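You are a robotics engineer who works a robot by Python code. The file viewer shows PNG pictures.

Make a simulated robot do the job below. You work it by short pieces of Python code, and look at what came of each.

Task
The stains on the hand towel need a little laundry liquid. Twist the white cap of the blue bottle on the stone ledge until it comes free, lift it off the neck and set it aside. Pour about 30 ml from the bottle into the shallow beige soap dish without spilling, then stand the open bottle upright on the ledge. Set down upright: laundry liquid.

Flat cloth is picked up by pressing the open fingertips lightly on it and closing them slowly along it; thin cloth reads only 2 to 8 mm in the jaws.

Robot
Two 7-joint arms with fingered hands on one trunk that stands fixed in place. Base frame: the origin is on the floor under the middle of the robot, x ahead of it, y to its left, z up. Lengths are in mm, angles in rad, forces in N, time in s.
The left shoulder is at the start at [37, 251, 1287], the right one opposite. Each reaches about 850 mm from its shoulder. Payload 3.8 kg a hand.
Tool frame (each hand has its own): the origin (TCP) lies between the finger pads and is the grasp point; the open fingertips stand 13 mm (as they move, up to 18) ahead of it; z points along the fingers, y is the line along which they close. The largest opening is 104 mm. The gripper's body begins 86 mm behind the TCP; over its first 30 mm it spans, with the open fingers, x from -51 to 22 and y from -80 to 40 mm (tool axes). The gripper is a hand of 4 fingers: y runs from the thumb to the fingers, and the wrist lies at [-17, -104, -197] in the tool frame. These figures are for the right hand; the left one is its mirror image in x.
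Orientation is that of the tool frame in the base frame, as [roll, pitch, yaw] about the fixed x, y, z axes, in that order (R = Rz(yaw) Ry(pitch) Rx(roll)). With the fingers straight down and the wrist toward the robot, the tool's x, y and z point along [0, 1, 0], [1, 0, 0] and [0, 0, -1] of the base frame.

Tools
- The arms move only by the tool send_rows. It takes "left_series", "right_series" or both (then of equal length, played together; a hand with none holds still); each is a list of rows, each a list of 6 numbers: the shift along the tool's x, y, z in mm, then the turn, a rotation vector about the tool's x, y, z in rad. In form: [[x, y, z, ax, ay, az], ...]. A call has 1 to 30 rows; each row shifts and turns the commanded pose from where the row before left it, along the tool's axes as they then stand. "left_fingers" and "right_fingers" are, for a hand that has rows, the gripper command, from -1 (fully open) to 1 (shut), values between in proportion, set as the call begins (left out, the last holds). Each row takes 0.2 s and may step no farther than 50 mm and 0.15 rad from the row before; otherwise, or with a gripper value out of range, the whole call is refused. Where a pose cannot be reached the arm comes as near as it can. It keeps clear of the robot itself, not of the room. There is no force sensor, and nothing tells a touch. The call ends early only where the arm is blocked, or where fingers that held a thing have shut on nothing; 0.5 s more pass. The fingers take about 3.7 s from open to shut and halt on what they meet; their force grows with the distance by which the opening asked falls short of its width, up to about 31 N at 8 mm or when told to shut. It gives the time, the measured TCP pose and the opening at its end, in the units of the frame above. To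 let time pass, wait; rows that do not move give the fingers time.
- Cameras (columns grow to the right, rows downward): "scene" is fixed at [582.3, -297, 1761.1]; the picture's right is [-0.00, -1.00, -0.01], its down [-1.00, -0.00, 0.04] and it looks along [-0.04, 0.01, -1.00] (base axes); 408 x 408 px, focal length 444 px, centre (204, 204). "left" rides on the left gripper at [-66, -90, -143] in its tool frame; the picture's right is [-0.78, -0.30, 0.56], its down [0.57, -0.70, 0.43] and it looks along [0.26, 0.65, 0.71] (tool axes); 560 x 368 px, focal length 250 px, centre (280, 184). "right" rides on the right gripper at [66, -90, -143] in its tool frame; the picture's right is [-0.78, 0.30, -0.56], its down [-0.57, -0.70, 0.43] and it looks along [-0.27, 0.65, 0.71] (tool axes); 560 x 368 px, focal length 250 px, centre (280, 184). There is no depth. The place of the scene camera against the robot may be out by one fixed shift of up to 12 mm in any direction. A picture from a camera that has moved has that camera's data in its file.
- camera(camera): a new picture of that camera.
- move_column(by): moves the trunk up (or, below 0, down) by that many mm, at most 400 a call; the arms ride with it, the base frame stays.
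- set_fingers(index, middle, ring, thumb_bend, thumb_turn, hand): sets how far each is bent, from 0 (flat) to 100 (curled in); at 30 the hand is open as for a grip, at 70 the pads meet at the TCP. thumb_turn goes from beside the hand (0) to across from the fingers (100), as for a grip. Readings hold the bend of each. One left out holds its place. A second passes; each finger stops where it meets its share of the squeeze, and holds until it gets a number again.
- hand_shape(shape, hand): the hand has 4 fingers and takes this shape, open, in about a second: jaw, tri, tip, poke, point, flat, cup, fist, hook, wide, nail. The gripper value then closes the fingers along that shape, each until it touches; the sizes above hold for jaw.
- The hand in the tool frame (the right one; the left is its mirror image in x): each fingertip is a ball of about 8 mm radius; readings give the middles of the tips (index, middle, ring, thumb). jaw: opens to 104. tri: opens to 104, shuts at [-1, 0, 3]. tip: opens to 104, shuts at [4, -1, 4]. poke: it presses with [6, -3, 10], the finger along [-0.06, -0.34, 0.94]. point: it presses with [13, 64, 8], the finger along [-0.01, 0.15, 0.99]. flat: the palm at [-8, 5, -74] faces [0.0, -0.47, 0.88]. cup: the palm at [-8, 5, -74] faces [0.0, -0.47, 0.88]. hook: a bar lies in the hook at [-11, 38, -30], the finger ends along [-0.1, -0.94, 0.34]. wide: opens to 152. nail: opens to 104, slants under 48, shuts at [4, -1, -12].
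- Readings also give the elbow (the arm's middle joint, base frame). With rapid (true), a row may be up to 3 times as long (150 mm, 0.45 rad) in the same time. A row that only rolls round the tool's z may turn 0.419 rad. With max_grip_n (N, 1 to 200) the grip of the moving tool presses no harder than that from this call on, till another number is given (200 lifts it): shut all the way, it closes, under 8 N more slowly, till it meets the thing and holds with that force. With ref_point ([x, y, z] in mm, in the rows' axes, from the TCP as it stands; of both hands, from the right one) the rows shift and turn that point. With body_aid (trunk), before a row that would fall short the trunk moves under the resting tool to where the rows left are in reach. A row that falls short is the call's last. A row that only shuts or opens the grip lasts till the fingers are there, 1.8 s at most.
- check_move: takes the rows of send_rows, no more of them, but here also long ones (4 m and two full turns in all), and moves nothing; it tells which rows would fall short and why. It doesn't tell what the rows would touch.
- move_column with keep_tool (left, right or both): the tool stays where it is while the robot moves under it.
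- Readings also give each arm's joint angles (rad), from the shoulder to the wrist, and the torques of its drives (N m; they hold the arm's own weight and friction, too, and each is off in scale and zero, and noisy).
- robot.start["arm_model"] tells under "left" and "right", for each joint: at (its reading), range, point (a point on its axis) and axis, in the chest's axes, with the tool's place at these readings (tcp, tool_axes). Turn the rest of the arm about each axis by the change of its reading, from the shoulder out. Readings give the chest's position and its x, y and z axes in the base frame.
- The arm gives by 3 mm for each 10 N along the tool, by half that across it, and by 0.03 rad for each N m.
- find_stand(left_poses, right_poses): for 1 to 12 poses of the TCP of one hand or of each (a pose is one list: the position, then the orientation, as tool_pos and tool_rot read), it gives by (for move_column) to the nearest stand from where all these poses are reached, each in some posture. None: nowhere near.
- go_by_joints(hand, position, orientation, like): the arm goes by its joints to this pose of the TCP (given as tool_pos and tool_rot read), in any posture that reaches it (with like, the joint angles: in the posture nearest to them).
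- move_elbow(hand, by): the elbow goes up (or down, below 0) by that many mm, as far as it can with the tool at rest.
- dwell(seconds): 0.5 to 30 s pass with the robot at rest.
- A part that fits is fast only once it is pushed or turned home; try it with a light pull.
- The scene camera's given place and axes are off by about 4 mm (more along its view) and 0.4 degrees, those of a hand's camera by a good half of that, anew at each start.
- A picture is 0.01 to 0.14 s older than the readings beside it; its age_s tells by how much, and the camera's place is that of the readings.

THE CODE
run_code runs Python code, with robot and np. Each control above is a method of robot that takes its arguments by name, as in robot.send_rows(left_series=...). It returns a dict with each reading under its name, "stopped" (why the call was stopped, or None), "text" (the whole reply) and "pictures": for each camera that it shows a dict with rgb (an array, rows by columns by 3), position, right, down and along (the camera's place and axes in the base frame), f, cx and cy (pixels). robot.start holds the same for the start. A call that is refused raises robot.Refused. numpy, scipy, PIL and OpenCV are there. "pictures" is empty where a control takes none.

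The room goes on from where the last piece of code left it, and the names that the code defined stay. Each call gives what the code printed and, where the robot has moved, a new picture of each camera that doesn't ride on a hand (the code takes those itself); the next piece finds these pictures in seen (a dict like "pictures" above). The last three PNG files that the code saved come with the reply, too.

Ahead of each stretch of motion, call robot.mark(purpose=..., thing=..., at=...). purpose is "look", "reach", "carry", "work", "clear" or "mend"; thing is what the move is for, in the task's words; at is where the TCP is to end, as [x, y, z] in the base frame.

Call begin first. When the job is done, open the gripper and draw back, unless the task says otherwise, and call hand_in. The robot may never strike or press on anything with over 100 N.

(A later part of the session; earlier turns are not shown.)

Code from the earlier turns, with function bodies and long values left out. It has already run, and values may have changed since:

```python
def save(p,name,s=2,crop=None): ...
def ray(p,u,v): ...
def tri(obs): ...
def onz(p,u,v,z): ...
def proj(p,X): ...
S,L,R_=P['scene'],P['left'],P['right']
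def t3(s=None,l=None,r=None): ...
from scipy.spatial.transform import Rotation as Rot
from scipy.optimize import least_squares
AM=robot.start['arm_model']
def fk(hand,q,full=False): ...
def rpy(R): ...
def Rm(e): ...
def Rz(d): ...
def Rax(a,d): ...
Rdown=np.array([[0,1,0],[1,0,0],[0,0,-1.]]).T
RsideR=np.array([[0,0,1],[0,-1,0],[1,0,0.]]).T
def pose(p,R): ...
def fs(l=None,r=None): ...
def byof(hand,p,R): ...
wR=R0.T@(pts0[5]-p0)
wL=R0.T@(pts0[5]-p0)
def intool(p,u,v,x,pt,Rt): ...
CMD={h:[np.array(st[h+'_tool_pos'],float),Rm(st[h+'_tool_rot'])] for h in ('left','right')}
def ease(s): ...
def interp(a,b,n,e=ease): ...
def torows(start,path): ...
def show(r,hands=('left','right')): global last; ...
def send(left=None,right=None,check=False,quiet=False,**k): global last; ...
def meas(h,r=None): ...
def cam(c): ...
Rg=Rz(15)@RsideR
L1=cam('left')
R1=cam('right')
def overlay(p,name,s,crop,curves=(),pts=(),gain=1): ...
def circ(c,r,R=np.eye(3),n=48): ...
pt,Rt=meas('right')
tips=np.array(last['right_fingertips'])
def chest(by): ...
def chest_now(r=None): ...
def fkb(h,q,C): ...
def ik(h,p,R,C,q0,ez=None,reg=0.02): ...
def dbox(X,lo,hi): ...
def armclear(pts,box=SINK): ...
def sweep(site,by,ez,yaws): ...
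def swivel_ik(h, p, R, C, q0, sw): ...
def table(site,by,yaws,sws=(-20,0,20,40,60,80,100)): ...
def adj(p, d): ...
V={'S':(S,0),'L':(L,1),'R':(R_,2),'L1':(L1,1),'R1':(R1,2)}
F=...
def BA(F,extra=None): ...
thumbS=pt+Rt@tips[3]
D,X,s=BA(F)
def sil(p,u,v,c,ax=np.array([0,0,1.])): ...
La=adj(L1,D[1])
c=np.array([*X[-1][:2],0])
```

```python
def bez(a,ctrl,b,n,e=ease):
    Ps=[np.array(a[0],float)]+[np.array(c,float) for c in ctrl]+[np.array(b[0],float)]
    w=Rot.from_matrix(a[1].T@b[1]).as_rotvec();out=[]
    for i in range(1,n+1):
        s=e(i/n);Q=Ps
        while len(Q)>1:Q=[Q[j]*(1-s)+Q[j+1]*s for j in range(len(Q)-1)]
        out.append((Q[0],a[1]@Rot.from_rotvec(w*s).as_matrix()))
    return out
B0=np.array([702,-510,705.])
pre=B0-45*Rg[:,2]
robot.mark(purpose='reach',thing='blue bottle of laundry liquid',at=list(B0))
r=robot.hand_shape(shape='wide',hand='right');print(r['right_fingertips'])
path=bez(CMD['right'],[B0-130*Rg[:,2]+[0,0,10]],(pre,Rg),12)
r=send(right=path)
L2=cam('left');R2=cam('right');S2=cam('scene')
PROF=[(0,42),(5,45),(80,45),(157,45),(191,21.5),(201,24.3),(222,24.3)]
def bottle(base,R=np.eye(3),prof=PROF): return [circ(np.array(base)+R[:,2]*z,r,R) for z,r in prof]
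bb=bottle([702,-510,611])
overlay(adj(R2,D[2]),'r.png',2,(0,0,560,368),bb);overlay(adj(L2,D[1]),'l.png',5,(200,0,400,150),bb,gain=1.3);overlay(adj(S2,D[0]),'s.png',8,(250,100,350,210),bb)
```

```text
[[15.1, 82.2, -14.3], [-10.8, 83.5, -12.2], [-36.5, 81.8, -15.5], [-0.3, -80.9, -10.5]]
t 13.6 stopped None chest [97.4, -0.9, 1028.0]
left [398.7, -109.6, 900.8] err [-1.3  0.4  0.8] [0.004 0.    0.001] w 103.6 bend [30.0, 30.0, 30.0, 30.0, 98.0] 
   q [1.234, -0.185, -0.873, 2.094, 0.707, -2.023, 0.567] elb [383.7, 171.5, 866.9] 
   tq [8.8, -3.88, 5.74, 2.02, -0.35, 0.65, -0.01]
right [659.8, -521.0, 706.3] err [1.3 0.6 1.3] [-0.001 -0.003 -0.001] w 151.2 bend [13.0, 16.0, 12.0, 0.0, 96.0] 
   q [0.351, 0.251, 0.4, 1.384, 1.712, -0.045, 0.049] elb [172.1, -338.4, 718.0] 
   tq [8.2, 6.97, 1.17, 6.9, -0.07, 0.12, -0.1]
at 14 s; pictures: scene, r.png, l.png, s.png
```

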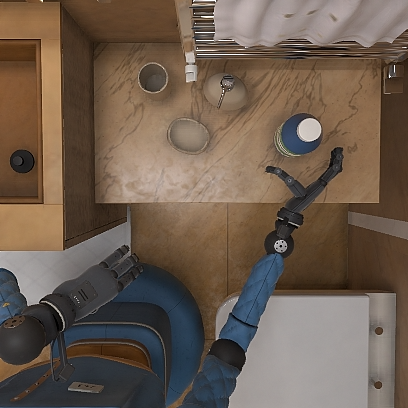

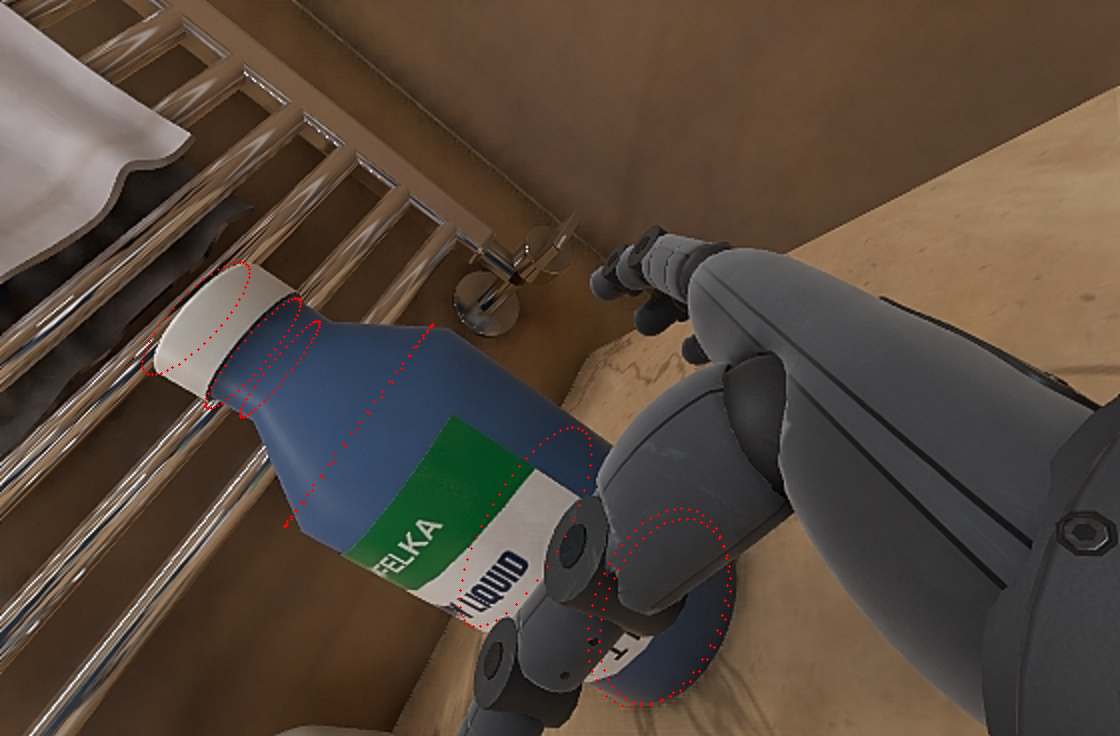

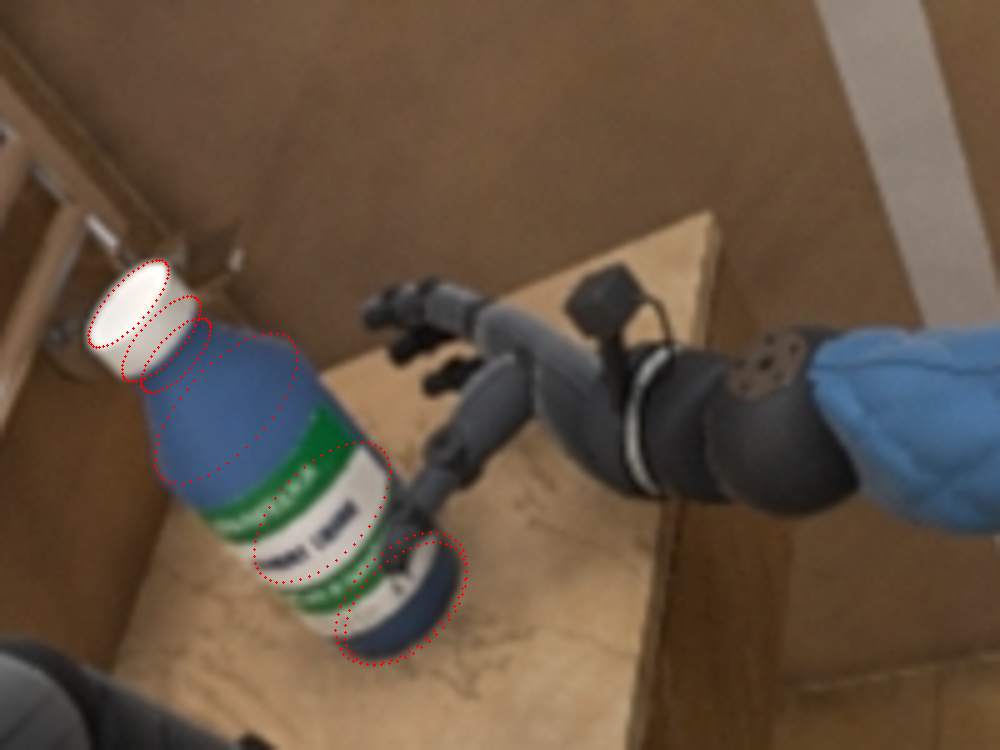

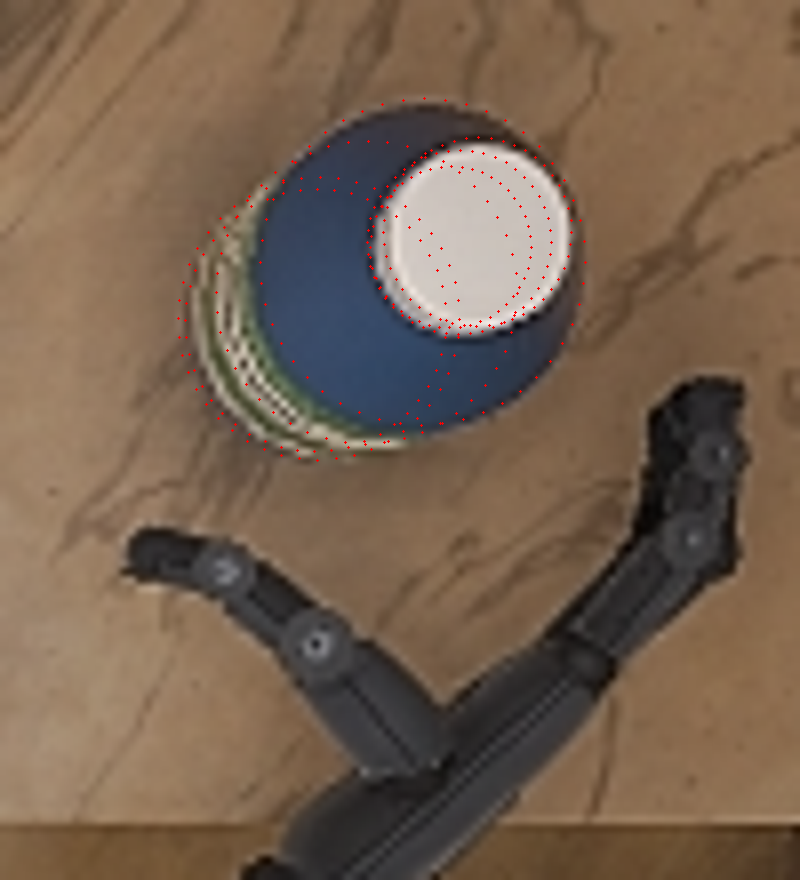

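```python
Ra=adj(R2,D[2]);c=np.array([701.5,-511,0])
for u,v in [(243,263),(297,295),(305,305),(328,321),(380,324),(445,328),(520,380),(605,440),(158,373),(207,401),(218,401),(250,417),(275,470),(304,534),(400,587),(480,630)]:
    print((u,v),np.round(sil(Ra,u/2,v/2,c),1))
print([np.linalg.norm(onz(Ra,u/2,v/2,611)[:2]-c[:2]).round(1) for u,v in [(735,590),(720,650),(690,688),(650,705)]])
print(onz(adj(S2,D[0]),250+480/8,100+235/8,832))
```

```text
(243, 263) [ 22.9 833.8]
(297, 295) [ 24.1 813.4]
(305, 305) [ 22.6 809.2]
(328, 321) [ 22.4 799.5]
(380, 324) [ 32.4 783.9]
(445, 328) [ 45.6 763.4]
(520, 380) [ 45.9 726.6]
(605, 440) [ 46.  680.1]
(158, 373) [-23.5 830.6]
(207, 401) [-23.4 813.6]
(218, 401) [-21.6 811. ]
(250, 417) [-20.9 799.7]
(275, 470) [-31.8 782.1]
(304, 534) [-45.1 761.4]
(400, 587) [-45.6 722.4]
(480, 630) [-45.8 686.6]
[np.float64(43.5), np.float64(44.7), np.float64(44.1), np.float64(43.3)]
[ 701.5 -510.8  832. ]
at 14 s; pictures: none, as the robot has not moved
```

```python
PROF=[(0,43),(4,45.3),(80,45.3),(152,45.3),(189,21.6),(202,23.6),(221,23.6)]
B0=np.array([701.3,-511.3,705.])
G0=B0+2*Rg[:,2]-np.array([1.2,0.6,1.0])
r=send(right=interp(CMD['right'],(G0,Rg),5),right_fingers=-0.5)
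print(r['right_fingertips'])
S3=cam('scene');save(S3,'s.png',8,(250,100,350,210));save(cam('right'),'r.png')
```

```text
t 15.7 stopped None chest [97.7, -0.8, 1028.0]
left [398.8, -109.6, 900.7] err [-1.2  0.4  0.7] [0.004 0.    0.001] w 103.6 bend [30.0, 30.0, 30.0, 30.0, 98.0] 
   q [1.234, -0.185, -0.873, 2.094, 0.707, -2.023, 0.567] elb [383.7, 171.5, 866.9] 
   tq [8.62, -3.64, 5.81, 1.99, -0.37, 0.64, -0.01]
right [705.3, -509.8, 704.5] err [3.3 1.6 0.5] [ 0.001 -0.002 -0.001] w 113.7 bend [28.0, 27.0, 27.0, 17.0, 97.0] 
   q [0.541, 0.138, 0.517, 1.229, 1.723, -0.148, -0.178] elb [225.2, -307.9, 726.7] 
   tq [10.48, 5.56, -0.48, 6.81, 0.01, -0.18, -0.07]
[[13.2, 64.6, 0.2], [-11.2, 64.9, 2.2], [-35.1, 65.5, -3.0], [-0.6, -64.9, -1.7]]
at 16 s; pictures: scene, s.png, r.png
```

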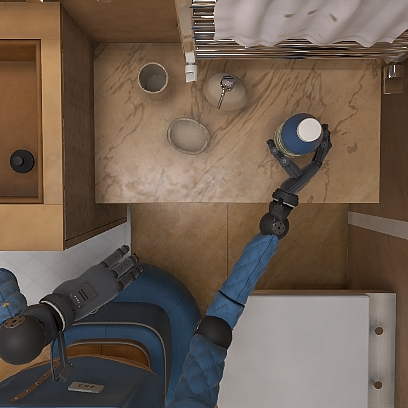

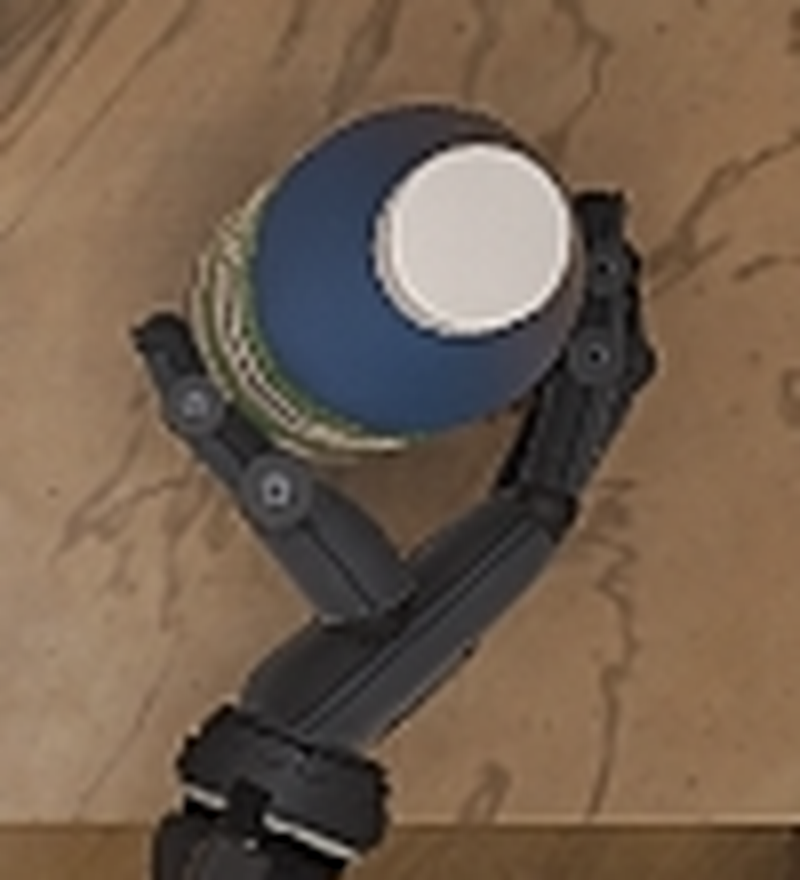

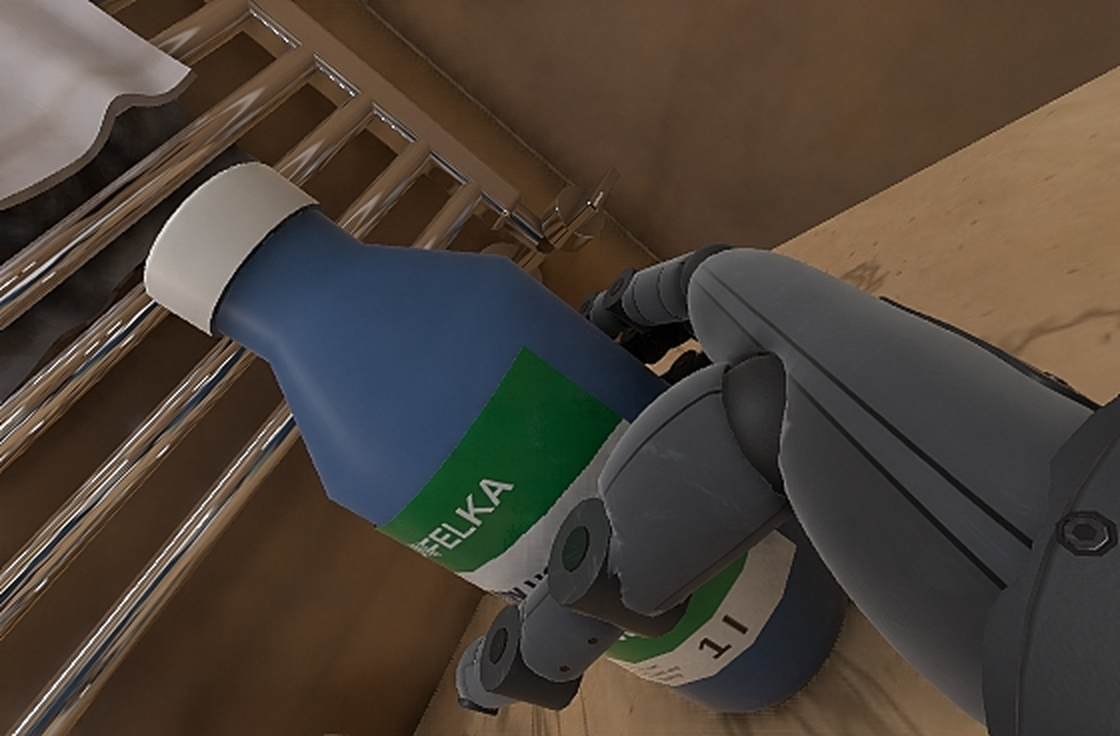

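```python
R3=cam('right')
rr=robot.camera(camera='scene');print([k for k in rr])
r=send(right=[tuple(CMD['right'])]*2,right_fingers=1)
print(r['right_fingertips'])
S4=cam('scene');R4=cam('right');save(S4,'s.png',8,(250,100,350,210));overlay(adj(R4,D[2]),'r.png',2,(0,0,560,368),bottle([701.3,-511.3,611],prof=PROF))
```

```text
['stopped', 'text', 'taken', 'pictures']
t 17.8 stopped None chest [97.7, -0.7, 1027.9]
left [398.9, -109.5, 900.6] err [-1.1  0.5  0.6] [0.004 0.    0.001] w 103.6 bend [30.0, 30.0, 30.0, 30.0, 98.0] 
   q [1.234, -0.185, -0.873, 2.094, 0.707, -2.023, 0.567] elb [383.7, 171.5, 866.9] 
   tq [8.93, -3.58, 5.64, 2.11, -0.34, 0.62, -0.02]
right [704.4, -510.7, 704.9] err [2.4 0.7 0.9] [ 0.001 -0.002 -0.001] w 84.0 bend [37.0, 38.0, 38.0, 40.0, 99.0] 
   q [0.539, 0.138, 0.518, 1.23, 1.724, -0.152, -0.182] elb [227.1, -309.7, 726.1] 
   tq [11.76, 5.33, 0.3, 7.08, 0.08, 0.0, -0.16]
[[11.5, 49.9, 5.6], [-11.1, 48.9, 4.1], [-33.9, 48.4, -0.3], [0.5, -49.3, 2.8]]
at 18 s; pictures: scene, s.png, r.png
```

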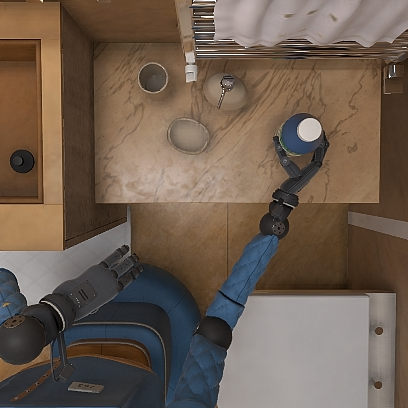

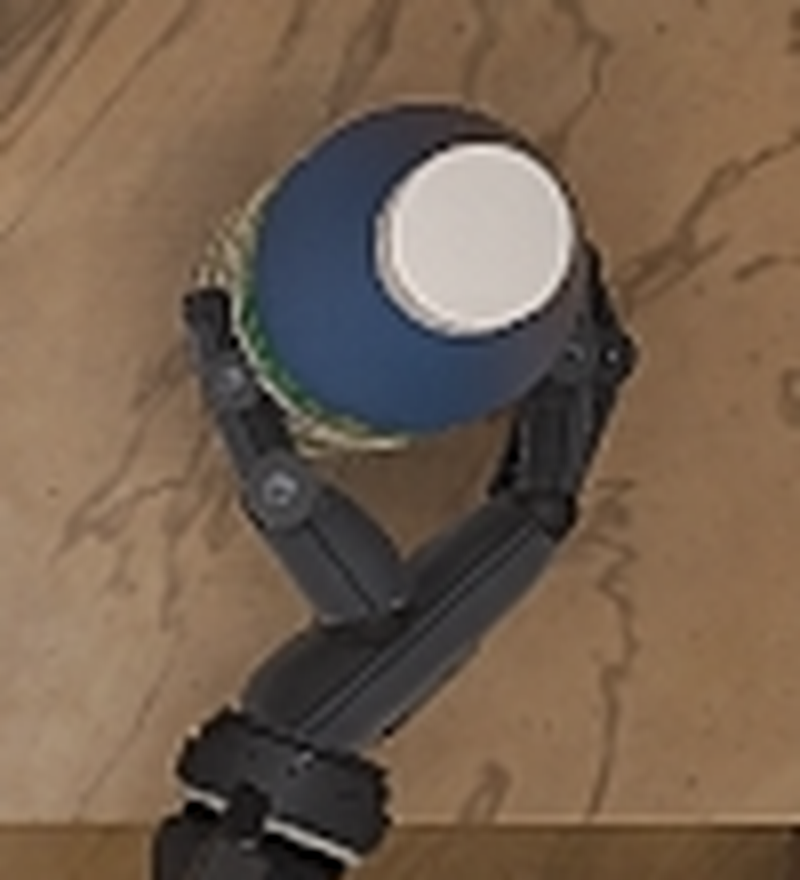

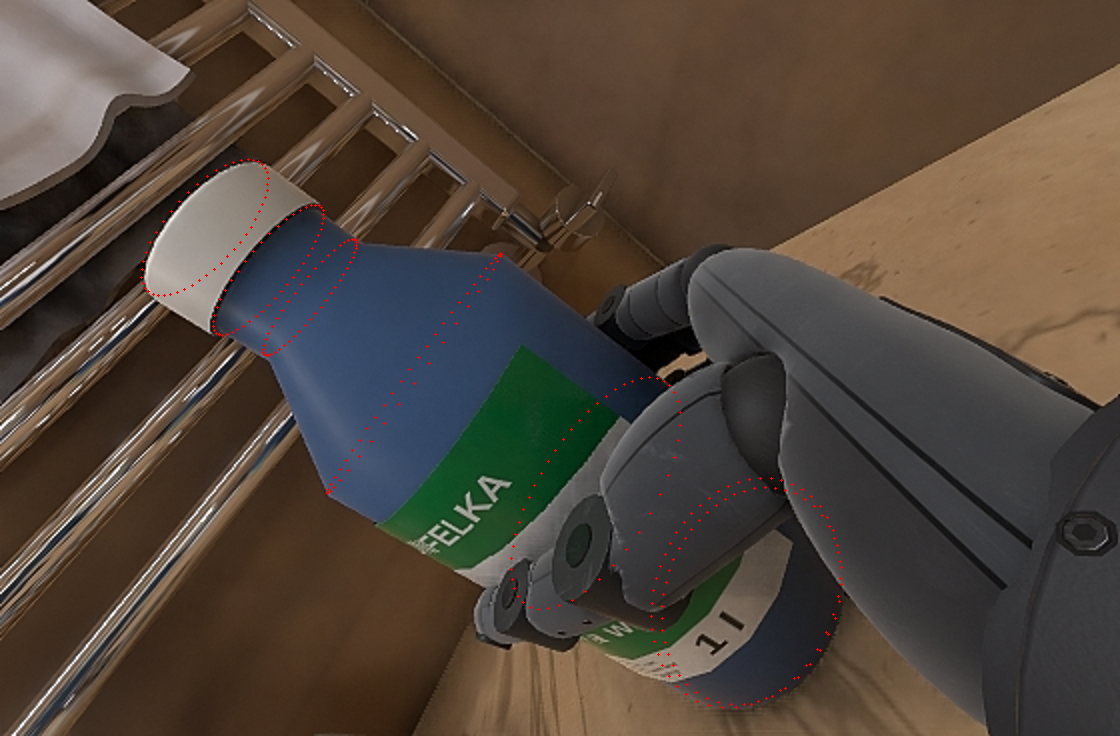

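```python
GR=meas('right');GCMD=[CMD['right'][0].copy(),CMD['right'][1].copy()]
b_t=GR[1].T@(np.array([701.3,-511.3,611])-GR[0]);ax_t=GR[1].T@np.array([0,0,1.]);print(b_t,ax_t)
site=np.array([592,-128,611.]);Rs=Rz(55)@RsideR
Ts=site-Rs@b_t;print(Ts)
robot.mark(purpose='carry',thing='blue bottle of laundry liquid',at=list(Ts))
mid=CMD['right'][0]+[-14,12,36]
r=send(right=bez(CMD['right'],[CMD['right'][0]+[0,0,28]],(mid,Rz(17)@RsideR),5))
R5=cam('right')
def inhand(r=None):
    p,R=meas('right',r);a=R@ax_t;a/=np.linalg.norm(a);e1=np.cross(R[:,2],a);e1/=np.linalg.norm(e1)
    return p+R@b_t,np.stack([e1,np.cross(a,e1),a],1)
overlay(adj(R5,D[2]),'r.png',2,(0,0,560,368),bottle(*inhand(),prof=PROF))
```

```text
[-93.89446343  -0.17725291  -3.31335465] [ 9.99998387e-01 -4.44418122e-04  1.74048241e-03]
[ 594.04565924 -125.38752686  704.89446343]
t 19.3 stopped None chest [98.4, -1.6, 1026.3]
left [398.7, -109.1, 900.3] err [-1.3  0.9  0.3] [0.004 0.    0.001] w 103.6 bend [30.0, 30.0, 30.0, 30.0, 98.0] 
   q [1.234, -0.187, -0.871, 2.094, 0.707, -2.025, 0.569] elb [383.7, 171.5, 866.9] 
   tq [8.76, -3.57, 5.62, 2.04, -0.37, 0.63, -0.03]
right [689.6, -497.7, 739.1] err [ 1.6  1.7 -0.9] [ 0.001 -0.002 -0.002] w 84.3 bend [37.0, 38.0, 38.0, 41.0, 99.0] 
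   q [0.358, 0.525, 0.028, 1.443, 2.112, 0.262, -0.024] elb [171.4, -412.6, 750.1] 
   tq [12.73, 9.52, 5.09, 8.7, -0.41, 0.0, 0.02]
at 19 s; pictures: scene, r.png
```

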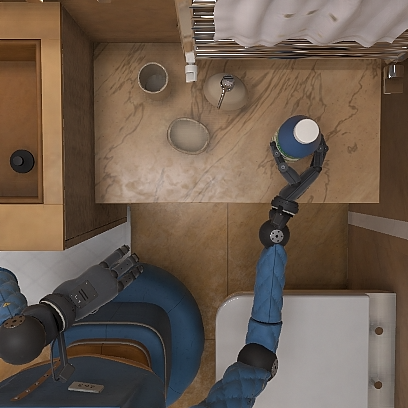

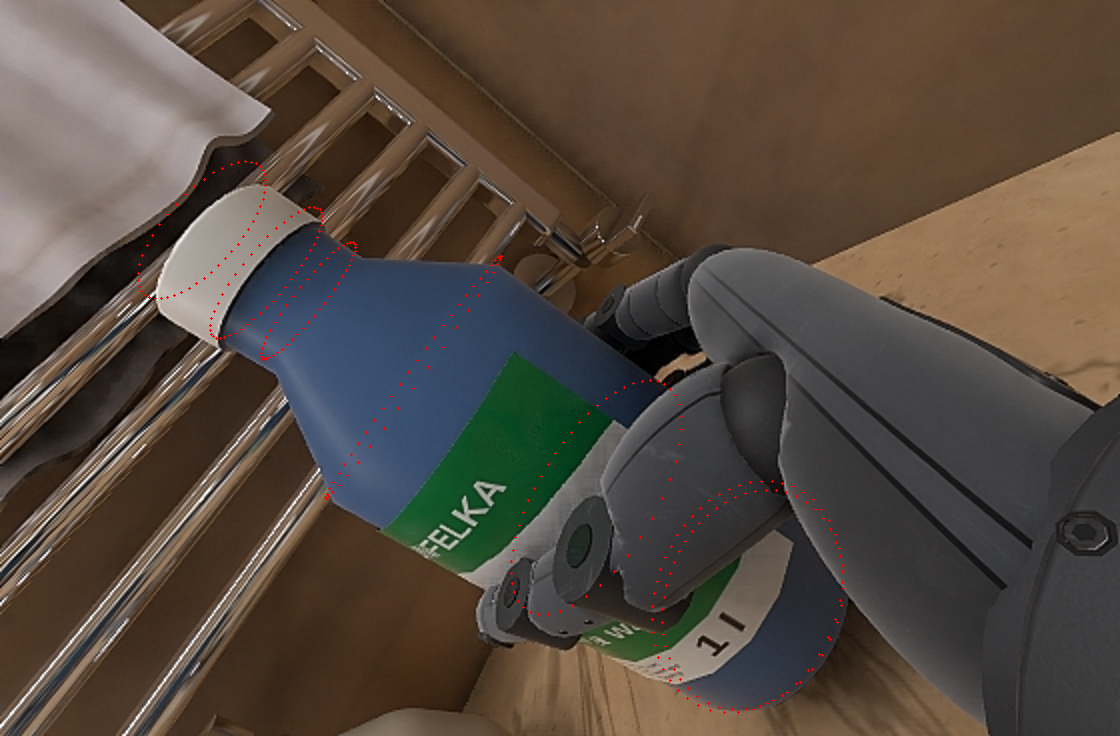

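```python
import cv2
from scipy import ndimage as ndi
PZ=np.array([-50,152,189,260.]);PR=np.array([45.3,45.3,21.6,21.6])
def edgepts(p):
    a=p['rgb'].astype(float);d=a[...,2]-a[...,0]
    blue=(a[...,2]>1.45*a[...,0])&(d>14)&(a[...,2]>a[...,1]*1.15)
    blue=ndi.binary_opening(blue,iterations=2);lab,n=ndi.label(blue);sz=ndi.sum(blue,lab,range(1,n+1));blue=np.isin(lab,1+np.where(sz>250)[0])
    bs=ndi.gaussian_filter(blue*1.,2);gy,gx=np.gradient(bs)
    ys,xs=np.where(blue&~ndi.binary_erosion(blue));out=[]
    t=np.arange(-3,5.01,.25)
    for y,x in zip(ys,xs):
        g=-np.array([gx[y,x],gy[y,x]]);g/=np.linalg.norm(g)+1e-9
        v=ndi.map_coordinates(d,[y+t*g[1],x+t*g[0]],order=1,mode='nearest');i,o=v[:6].mean(),v[-6:].mean()
        if o>-12:continue
        m=(i+o)/2;k=np.argmax(v<m)
        if k==0:continue
        tt=t[k-1]+.25*(v[k-1]-m)/(v[k-1]-v[k]);out.append((x+.5+tt*g[0],y+.5+tt*g[1]))
    return np.array(out)
def raysd(o,dirs,base,ax):
    t0=dirs@(base+ax*110-o);T=t0[:,None]+np.arange(-130,130,1.5)[None]
    X=o+dirs[:,None]*T[...,None]-base;z=X@ax;r=np.sqrt(np.maximum((X**2).sum(-1)-z**2,0))
    s=(r-np.interp(z,PZ,PR))*np.where((z>PZ[1])&(z<PZ[2]),.84,1)
    a,b=s+3,3-z;s=np.where((a>0)&(b>0),np.hypot(a,b),np.maximum(a,b))-3
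    return s.min(1)
def rays(p,uv):
    d=p['along']+np.outer(uv[:,0]-p['cx'],p['right'])/p['f']+np.outer(uv[:,1]-p['cy'],p['down'])/p['f'];return np.array(p['position']),d/np.linalg.norm(d,axis=1)[:,None]
# right camera in the tool frame
def totool(p,T):
    q=dict(p);q['position']=T[1].T@(p['position']-T[0])
    for k in ('right','down','along'):q[k]=T[1].T@p[k]
    return q
RC=totool(adj(R4,D[2]),GR);print(RC['position'],RC['along'],totool(adj(R5,D[2]),meas('right'))['position'],totool(adj(R5,D[2]),meas('right'))['along'])
def fithand(p,draw=None):
    uv=edgepts(p);c=dict(RC);c['rgb']=p['rgb'];o,d=rays(c,uv)
    def un(v):
        a=np.array([1,v[3]/100,v[4]/100]);return v[:3],a/np.linalg.norm(a)
    v=np.r_[b_t,100*ax_t[1:]/ax_t[0]]
    for th in (8,2,1):
        k=np.abs(raysd(o,d,*un(v)))<th
        s=least_squares(lambda v:raysd(o,d[k],*un(v)),v,loss='soft_l1',f_scale=.3,diff_step=None,x_scale=1.0,jac='3-point');v=s.x
    b,a=un(v);print('in hand base',b.round(1),'axis deg (y,z)',np.degrees(a[1:]).round(2),'top',(b+221*a).round(1),'n',k.sum(),'rms',s.fun.std().round(2))
    if draw:
        e1=np.cross([0,0,1],a);e1/=np.linalg.norm(e1)
        overlay(c,draw,2,(0,0,560,368),bottle(b,np.stack([e1,np.cross(a,e1),a],1),PROF),pts=list(o+d[k][::6]*100))
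    return b,a
for p in (R3,R4):fithand(p)
fithand(R5,'r.png');fithand(cam('right'))
```

```text
[  64.69970063  -91.29537076 -143.31033984] [-0.26436258  0.64967194  0.7128234 ] [  65.43134249  -90.14111507 -142.58099309] [-0.26641362  0.65095054  0.71080365]
in hand base [-95.5  -1.   -3.3] axis deg (y,z) [-0.16 -0.17] top [125.5  -1.6  -4. ] n 207 rms 0.16
in hand base [-95.   -0.5  -3.4] axis deg (y,z) [-0.01  0.23] top [126.   -0.5  -2.5] n 206 rms 0.14
in hand base [-97.    0.1  -4.6] axis deg (y,z) [-0.05  2.56] top [ 1.238e+02 -1.000e-01  5.300e+00] n 201 rms 0.18
in hand base [-97.    0.1  -4.5] axis deg (y,z) [-0.04  2.53] top [ 1.238e+02 -1.000e-01  5.200e+00] n 200 rms 0.17
at 19 s; pictures: r.png
```

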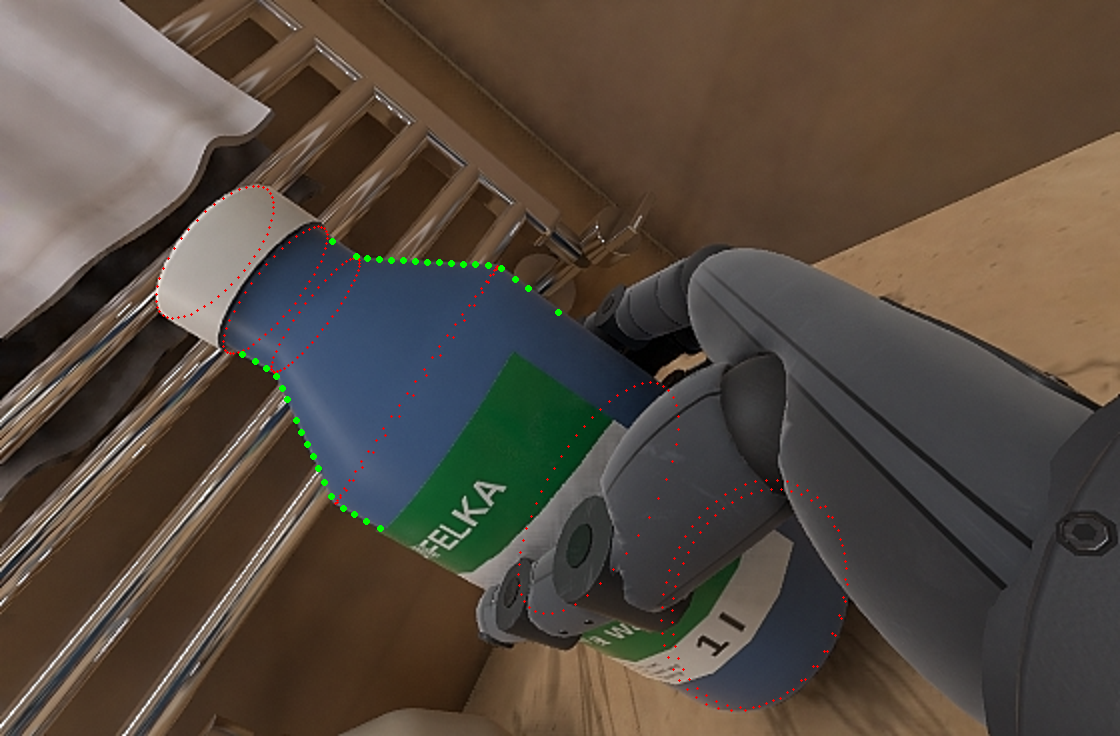

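```python
a=CMD['right'];end=Ts+[-1,-1,14]
path=bez(a,[[615,-430,760],[592,-160,765]],(end,Rs),18)
send(right=path,check=True)
r=send(right=path)
R6=cam('right');L6=cam('left');b_t,ax_t=fithand(R6,'r.png');save(L6,'l.png');print(inhand())
```

```text
every row is in reach
right fingertips at the last pose, as now bent (base frame): [[638.0, -150.0, 729.0], [636.0, -150.0, 707.0], [635.0, -153.0, 684.0], [556.0, -95.0, 717.0]]
t 24.1 stopped None chest [97.5, -1.5, 1027.0]
left [398.6, -108.9, 900.2] err [-1.4  1.1  0.2] [0.004 0.    0.001] w 103.6 bend [30.0, 30.0, 30.0, 30.0, 98.0] 
   q [1.234, -0.187, -0.873, 2.093, 0.705, -2.023, 0.567] elb [383.7, 171.5, 866.9] 
   tq [8.97, -3.33, 5.68, 2.01, -0.33, 0.64, -0.03]
right [594.4, -125.0, 719.9] err [1.4 1.4 1. ] [-0.003  0.004  0.004] w 84.8 bend [37.0, 38.0, 38.0, 41.0, 99.0] 
   q [0.216, 0.405, -0.459, 1.833, 2.11, 0.206, -0.201] elb [130.2, -367.1, 721.1] 
   tq [8.91, 1.09, 3.76, 9.28, -0.29, -0.48, 0.08]
in hand base [-96.3  -2.9  -7. ] axis deg (y,z) [1.38 3.59] top [124.2   2.4   6.9] n 186 rms 0.12
(array([ 587.6531604 , -129.30128309,  623.58904587]), array([[ 0.82090655,  0.5679445 ,  0.05959434],
       [-0.57047256,  0.8203233 ,  0.04038236],
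       [-0.02595168, -0.06714708,  0.99740552]]))
at 24 s; pictures: scene, r.png, l.png
```

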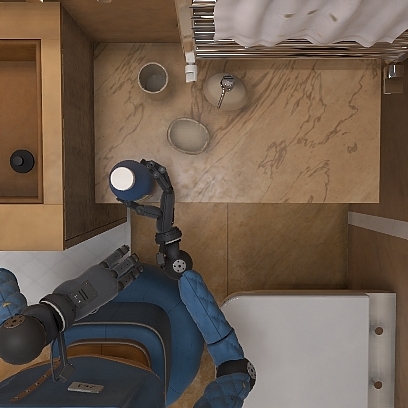

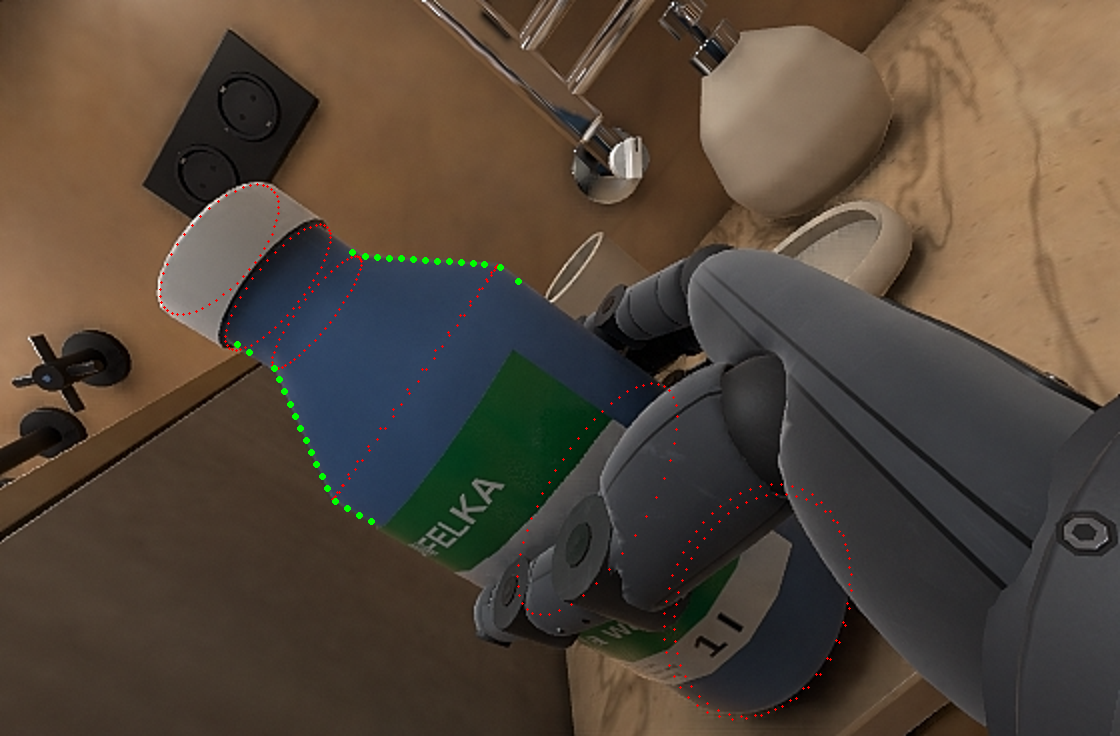

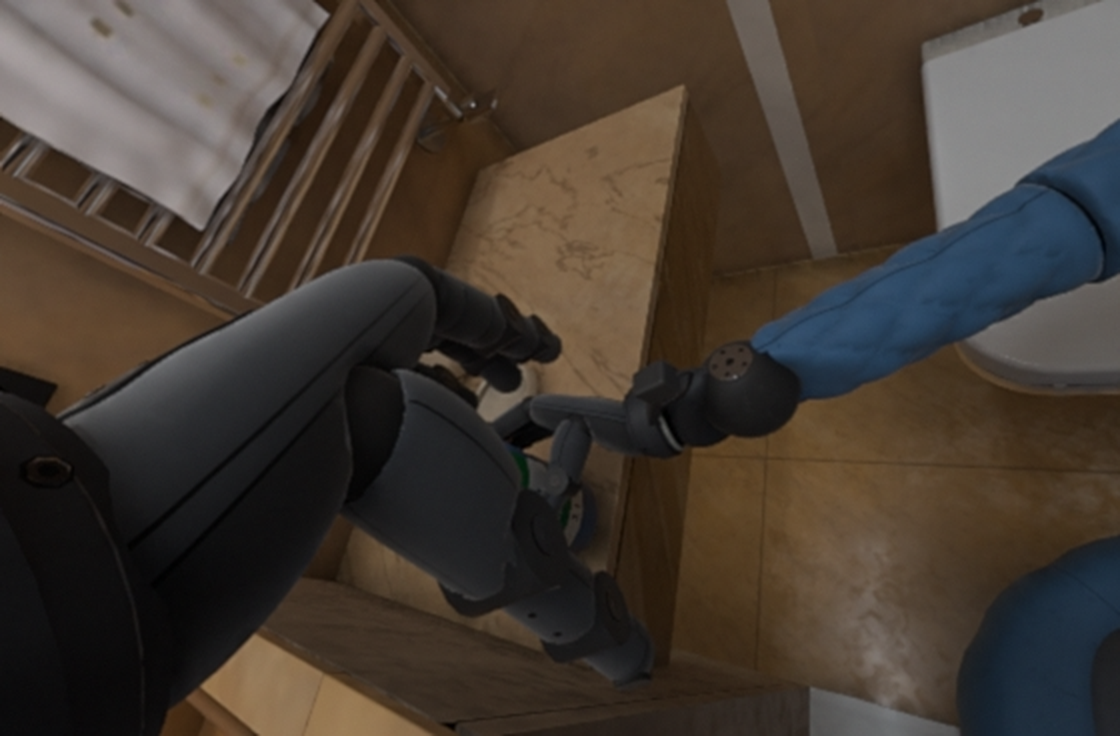

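```python
def track(p0,p1,uv,h=6,sr=8,k=4):
    def g(p):return cv2.resize(p['rgb'].astype(np.float32),None,fx=k,fy=k,interpolation=cv2.INTER_CUBIC)
    A,B=g(p0),g(p1);out=[];sc=[]
    for u,v in uv:
        x,y=int(round(u*k)),int(round(v*k));H=h*k;Q=(h+sr)*k
        m=cv2.matchTemplate(B[y-Q:y+Q,x-Q:x+Q],A[y-H:y+H,x-H:x+H],cv2.TM_CCOEFF_NORMED);_,mx,_,l=cv2.minMaxLoc(m)
        out.append((u+(l[0]-sr*k)/k,v+(l[1]-sr*k)/k));sc.append(mx)
    return np.array(out),np.array(sc)
b4=np.array([-94.6,-0.4,-3.1]);a4=np.array([1,0,0.003])
luv=np.array([(521,346),(790,543),(714,641),(495,487),(460,520)])/2
o,d=rays(RC,luv);LP=[]
for dd in d:
    ts=np.arange(60,260,.05);Xs=o+ts[:,None]*dd-b4;rr_=np.linalg.norm(Xs-np.outer(Xs@a4,a4),axis=1);LP.append(Xs[np.argmax(rr_<45.5)])
LP=np.array(LP);print(LP.round(1))
VH=np.r_[b4,0,0,0]
def fithand(p,draw=None):
    global VH
    uv=edgepts(p);c=dict(RC);c['rgb']=p['rgb'];o,d=rays(c,uv);tu,sc=track(R4,p,luv,sr=12);g=sc>.75
    def un(v):
        Q=Rot.from_rotvec(v[3:]/100).as_matrix();return v[:3],Q@a4,Q
    v=VH.copy()
    for th in (8,2,1):
        k=np.abs(raysd(o,d,*un(v)[:2]))<th
        def f(v):
            b,a,Q=un(v);return np.r_[raysd(o,d[k],b,a),2*(proj(c,b+LP[g]@Q.T)-tu[g]).ravel()]
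        s=least_squares(f,v,loss='soft_l1',f_scale=.6,jac='3-point');v=s.x
    VH=v;b,a,Q=un(v);print('in hand base',b.round(1),'axis deg (y,z)',np.degrees(a[1:]).round(2),'spin',np.degrees(v[3]/100).round(1),'top',(b+221*a).round(1),'n',k.sum(),g.sum(),'rms',s.fun.std().round(2))
    if draw:
        e1=np.cross([0,0,1],a);e1/=np.linalg.norm(e1)
        overlay(c,draw,2,(0,0,560,368),bottle(b,np.stack([e1,np.cross(a,e1),a],1),PROF),pts=list(b+LP@Q.T))
    return b,a
for p in (R3,R4,R5):fithand(p)
b_t,ax_t=fithand(R6,'r.png')
```

```text
[[136.2  -5.8 -44.7]
 [ 29.9  -6.  -45. ]
 [ 37.9 -37.8 -25.2]
 [121.6 -35.  -28.6]
 [122.7 -42.1 -16.8]]
in hand base [-95.2  -1.4  -3.9] axis deg (y,z) [0.09 0.24] spin -0.0 top [125.8  -1.   -3. ] n 207 5 rms 0.17
in hand base [-94.8  -0.4  -3.1] axis deg (y,z) [0.05 0.29] spin -0.0 top [126.2  -0.2  -2. ] n 207 5 rms 0.17
in hand base [-96.7  -0.5  -5. ] axis deg (y,z) [0.27 2.89] spin -0.4 top [124.    0.6   6.2] n 201 5 rms 0.19
in hand base [-96.4  -1.5  -4.8] axis deg (y,z) [0.89 2.87] spin -0.2 top [124.3   1.9   6.2] n 186 5 rms 0.15
at 24 s; pictures: r.png
```

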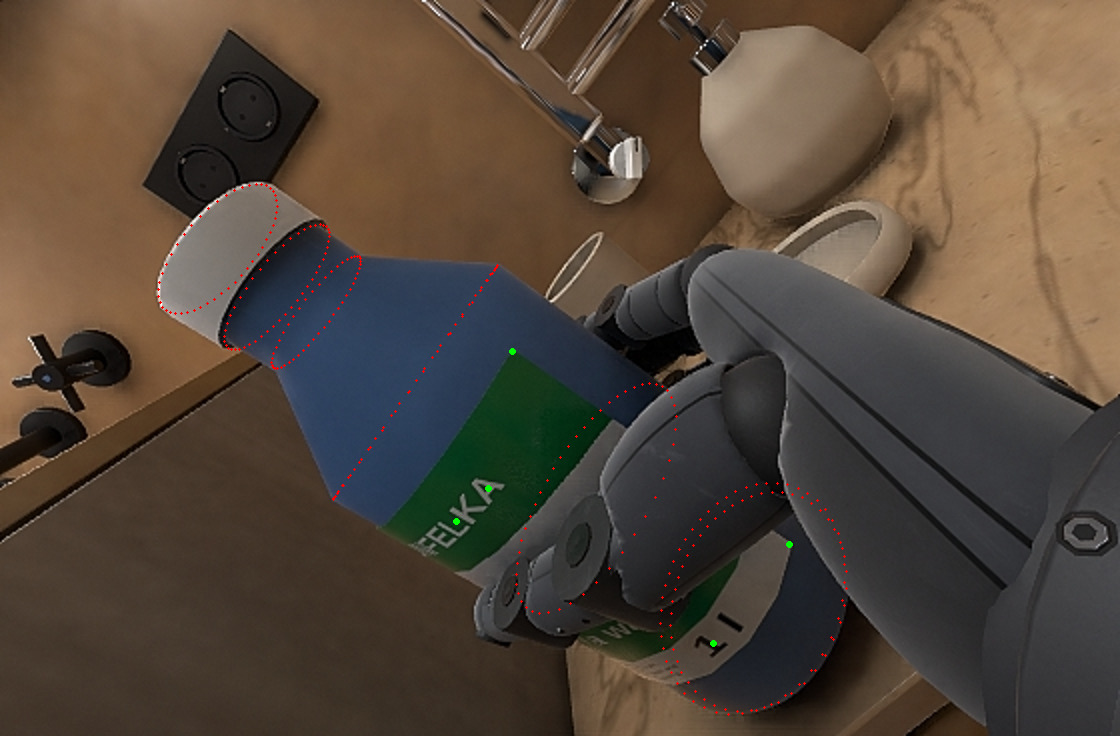

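```python
Rs2=Rs@Rax([0,1,0],1.5)@Rax([0,0,1],-0.4)
print((Rs2@ax_t).round(3))
end=np.array([593,-126.4,704.0])
r=send(right=interp(CMD['right'],(end,Rs2),4))
R7=cam('right');b_t,ax_t=fithand(R7,'r.png');bb,BR=inhand();print(bb,BR[:,2],bb+221*BR[:,2])
robot.mark(purpose='reach',thing='white cap',at=[592,-128,824])
r=robot.move_elbow(hand='left',by=170);show(r)
S7=cam('scene');overlay(adj(S7,D[0]),'s.png',10,(90,140,190,230),bottle(bb,BR,PROF[-1:]))
```

```text
[0.021 0.015 1.   ]
t 25.4 stopped None chest [95.3, -1.8, 1028.0]
left [398.3, -108.9, 900.3] err [-1.7  1.1  0.3] [0.004 0.    0.001] w 103.6 bend [30.0, 30.0, 30.0, 30.0, 98.0] 
   q [1.232, -0.185, -0.873, 2.091, 0.705, -2.021, 0.567] elb [383.7, 171.5, 866.9] 
   tq [8.44, -2.95, 5.95, 1.75, -0.37, 0.75, -0.08]
right [593.7, -125.7, 704.6] err [0.7 0.7 0.6] [-0.002 -0.001  0.003] w 84.9 bend [37.0, 38.0, 38.0, 41.0, 98.0] 
   q [0.147, 0.22, -0.281, 1.763, 1.944, -0.005, -0.188] elb [109.5, -310.1, 704.9] 
   tq [5.76, -0.3, 1.0, 6.16, -0.07, -0.43, -0.08]
in hand base [-95.7  -2.2  -4.1] axis deg (y,z) [1.36 2.47] spin -0.3 top [125.1   3.    5.5] n 170 5 rms 0.16
[ 591.66911775 -126.33395078  608.85115899] [0.02203557 0.00672846 0.99973455] [ 596.53897926 -124.84696193  829.79249354]
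t 27.1 stopped None chest [96.1, -1.0, 1026.0]
left [399.0, -109.9, 901.0] err [-1.   0.1  1. ] [-0.002 -0.002  0.002] w 103.6 bend [30.0, 30.0, 30.0, 30.0, 98.0] 
   q [1.813, 0.129, -1.309, 2.094, 1.148, -1.445, 0.991] elb [432.8, 263.6, 1030.9] 
   tq [9.55, 1.69, 10.38, 0.09, -0.65, 0.36, -0.07]
right [593.4, -125.6, 704.4] err [0.4 0.8 0.4] [-0.001 -0.003  0.002] w 84.9 bend [37.0, 38.0, 38.0, 41.0, 98.0] 
   q [0.145, 0.218, -0.279, 1.763, 1.943, -0.005, -0.188] elb [108.8, -311.0, 703.9] 
   tq [5.21, 0.98, 0.5, 4.94, -0.03, -0.08, -0.09]
at 27 s; pictures: scene, r.png, s.png
```

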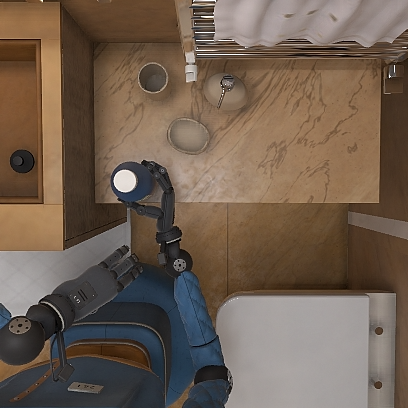

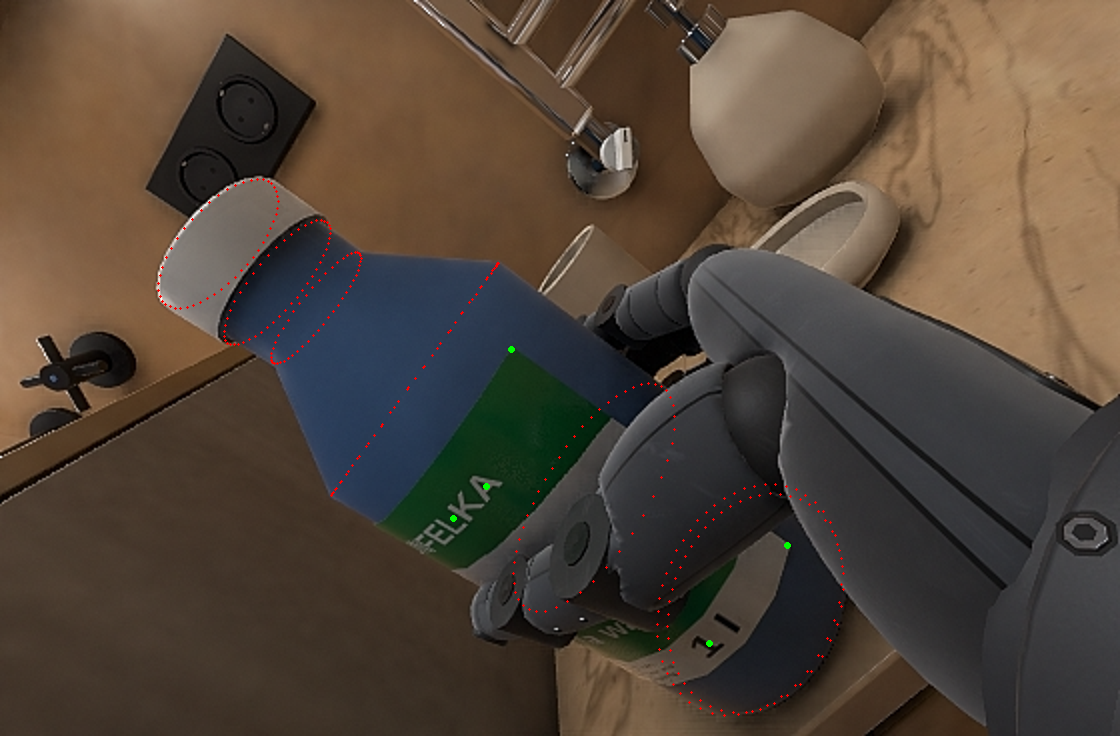

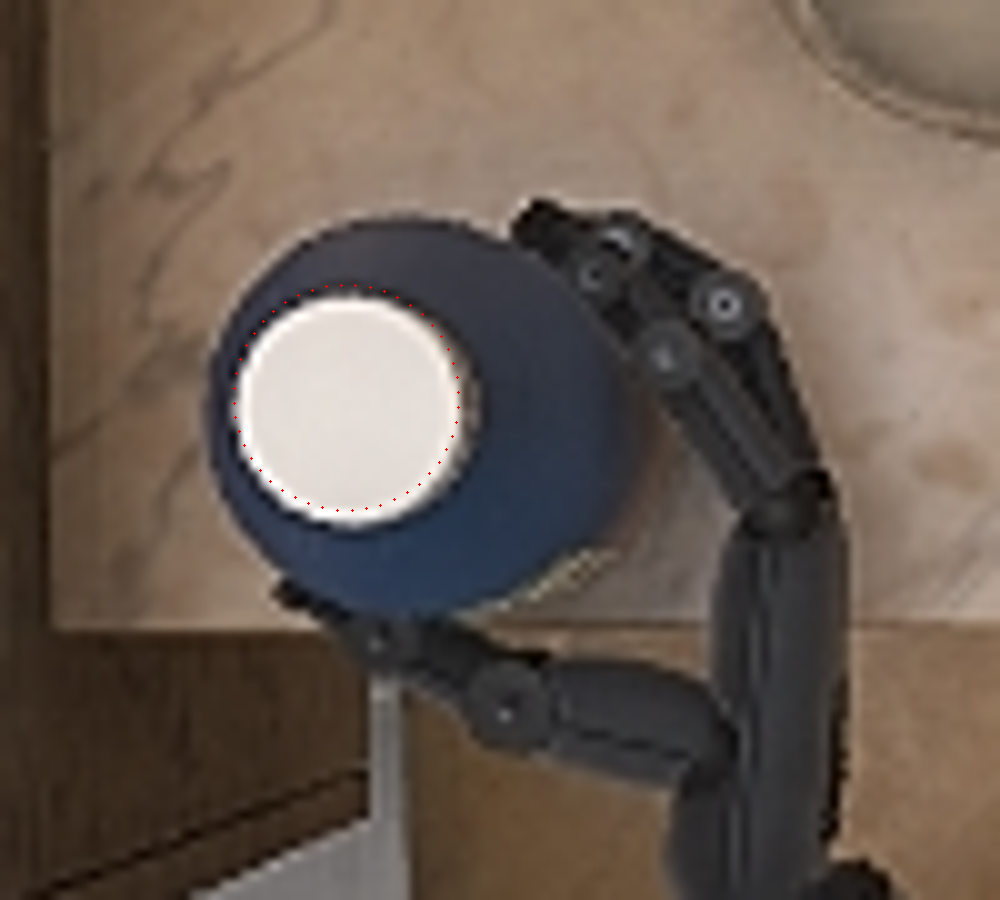

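```python
print(onz(adj(S7,D[0]),90+34.8,140+41.0,831))
CAP=np.array([594.5,-125.4,831.])
path=bez(CMD['left'],[[560,-125,915]],(CAP+[0,0,35],Rz(-110)@Rdown),14)
ext=[(CAP+[0,0,-7],Rz(y)@Rdown) for y in (-110,-115,-120,-90,-60,-30,0,20,30,40,50)]
send(left=path+ext,check=True)
```

```text
[ 594.  -125.3  831. ]
left hand would fall short: row 25 (row 25: joint 2 at its end (1 is at the shoulder); short by 1.0 mm and 0.105 rad; the last pose is in reach with the trunk moved by -100.0 mm; with body_aid the robot looks for a place from which the rows are in reach)
left fingertips at the last pose, as now bent (base frame): [[640.0, -88.0, 823.0], [623.0, -72.0, 822.0], [605.0, -57.0, 826.0], [555.0, -171.0, 825.0]]
at 27 s; pictures: scene
```

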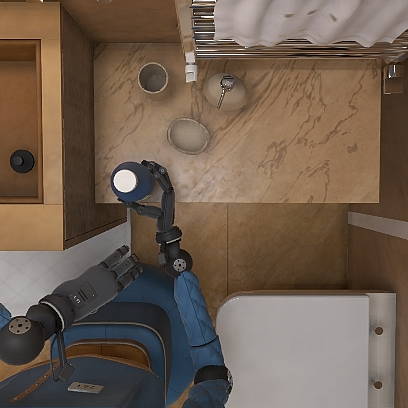

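```python
r=robot.hand_shape(shape='tri',hand='left');print(r['left_fingertips'])
path=bez(CMD['left'],[[560,-125,915]],(CAP+[0,0,33],Rz(-108)@Rdown),14)
r=send(left=path[:7],left_fingers=-0.4)
if r['left_elbow'][2]>985:
    r=send(left=path[7:])
print(r['left_fingertips'])
L8=cam('left');R8=cam('right')
overlay(adj(L8,D[1]),'l.png',2,(0,0,560,368),[circ(CAP,23.6)]);save(R8,'r.png')
```

```text
[[-12.0, 59.4, 3.2], [11.0, 60.3, 3.8], [30.1, -7.4, -48.6], [0.5, -59.5, 1.1]]
t 29.9 stopped None chest [97.7, -1.5, 1026.5]
left [527.5, -120.5, 899.3] err [-1.1  0.8  0.8] [-0.001  0.001 -0.001] w 71.9 bend [42.0, 42.0, 95.0, 42.0, 99.0] 
   q [1.747, 0.106, -1.237, 1.494, 1.506, -1.243, -0.066] elb [437.9, 259.7, 1009.7] 
   tq [12.37, 1.09, 9.73, 1.25, -0.03, 0.79, -0.01]
right [593.5, -125.4, 704.5] err [0.5 1.  0.5] [-0.002 -0.002  0.005] w 84.8 bend [37.0, 38.0, 38.0, 41.0, 98.0] 
   q [0.147, 0.223, -0.284, 1.766, 1.946, 0.0, -0.185] elb [107.9, -314.1, 703.3] 
   tq [5.08, 0.27, 1.3, 4.72, -0.16, -0.18, -0.19]
t 31.8 stopped None chest [97.0, -0.5, 1027.8]
left [593.8, -123.9, 866.7] err [-0.7  1.5  2.7] [-0.001  0.     0.002] w 71.9 bend [42.0, 42.0, 95.0, 42.0, 99.0] 
   q [1.798, -0.127, -1.316, 0.778, 1.911, -1.374, -1.007] elb [429.0, 179.5, 1023.0] 
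   tq [13.98, 1.58, 7.11, 1.44, 0.48, 0.43, 0.01]
right [592.9, -125.3, 705.2] err [-0.1  1.1  1.2] [-0.001 -0.002  0.005] w 84.6 bend [37.0, 38.0, 38.0, 41.0, 99.0] 
   q [0.145, 0.216, -0.278, 1.763, 1.943, -0.009, -0.187] elb [106.8, -311.1, 704.4] 
   tq [4.67, 0.25, 1.32, 4.98, -0.13, -0.16, -0.19]
[[-10.8, 44.7, 4.5], [10.3, 43.9, 4.3], [29.6, -7.4, -54.0], [0.0, -44.8, 3.0]]
at 32 s; pictures: scene, l.png, r.png
```

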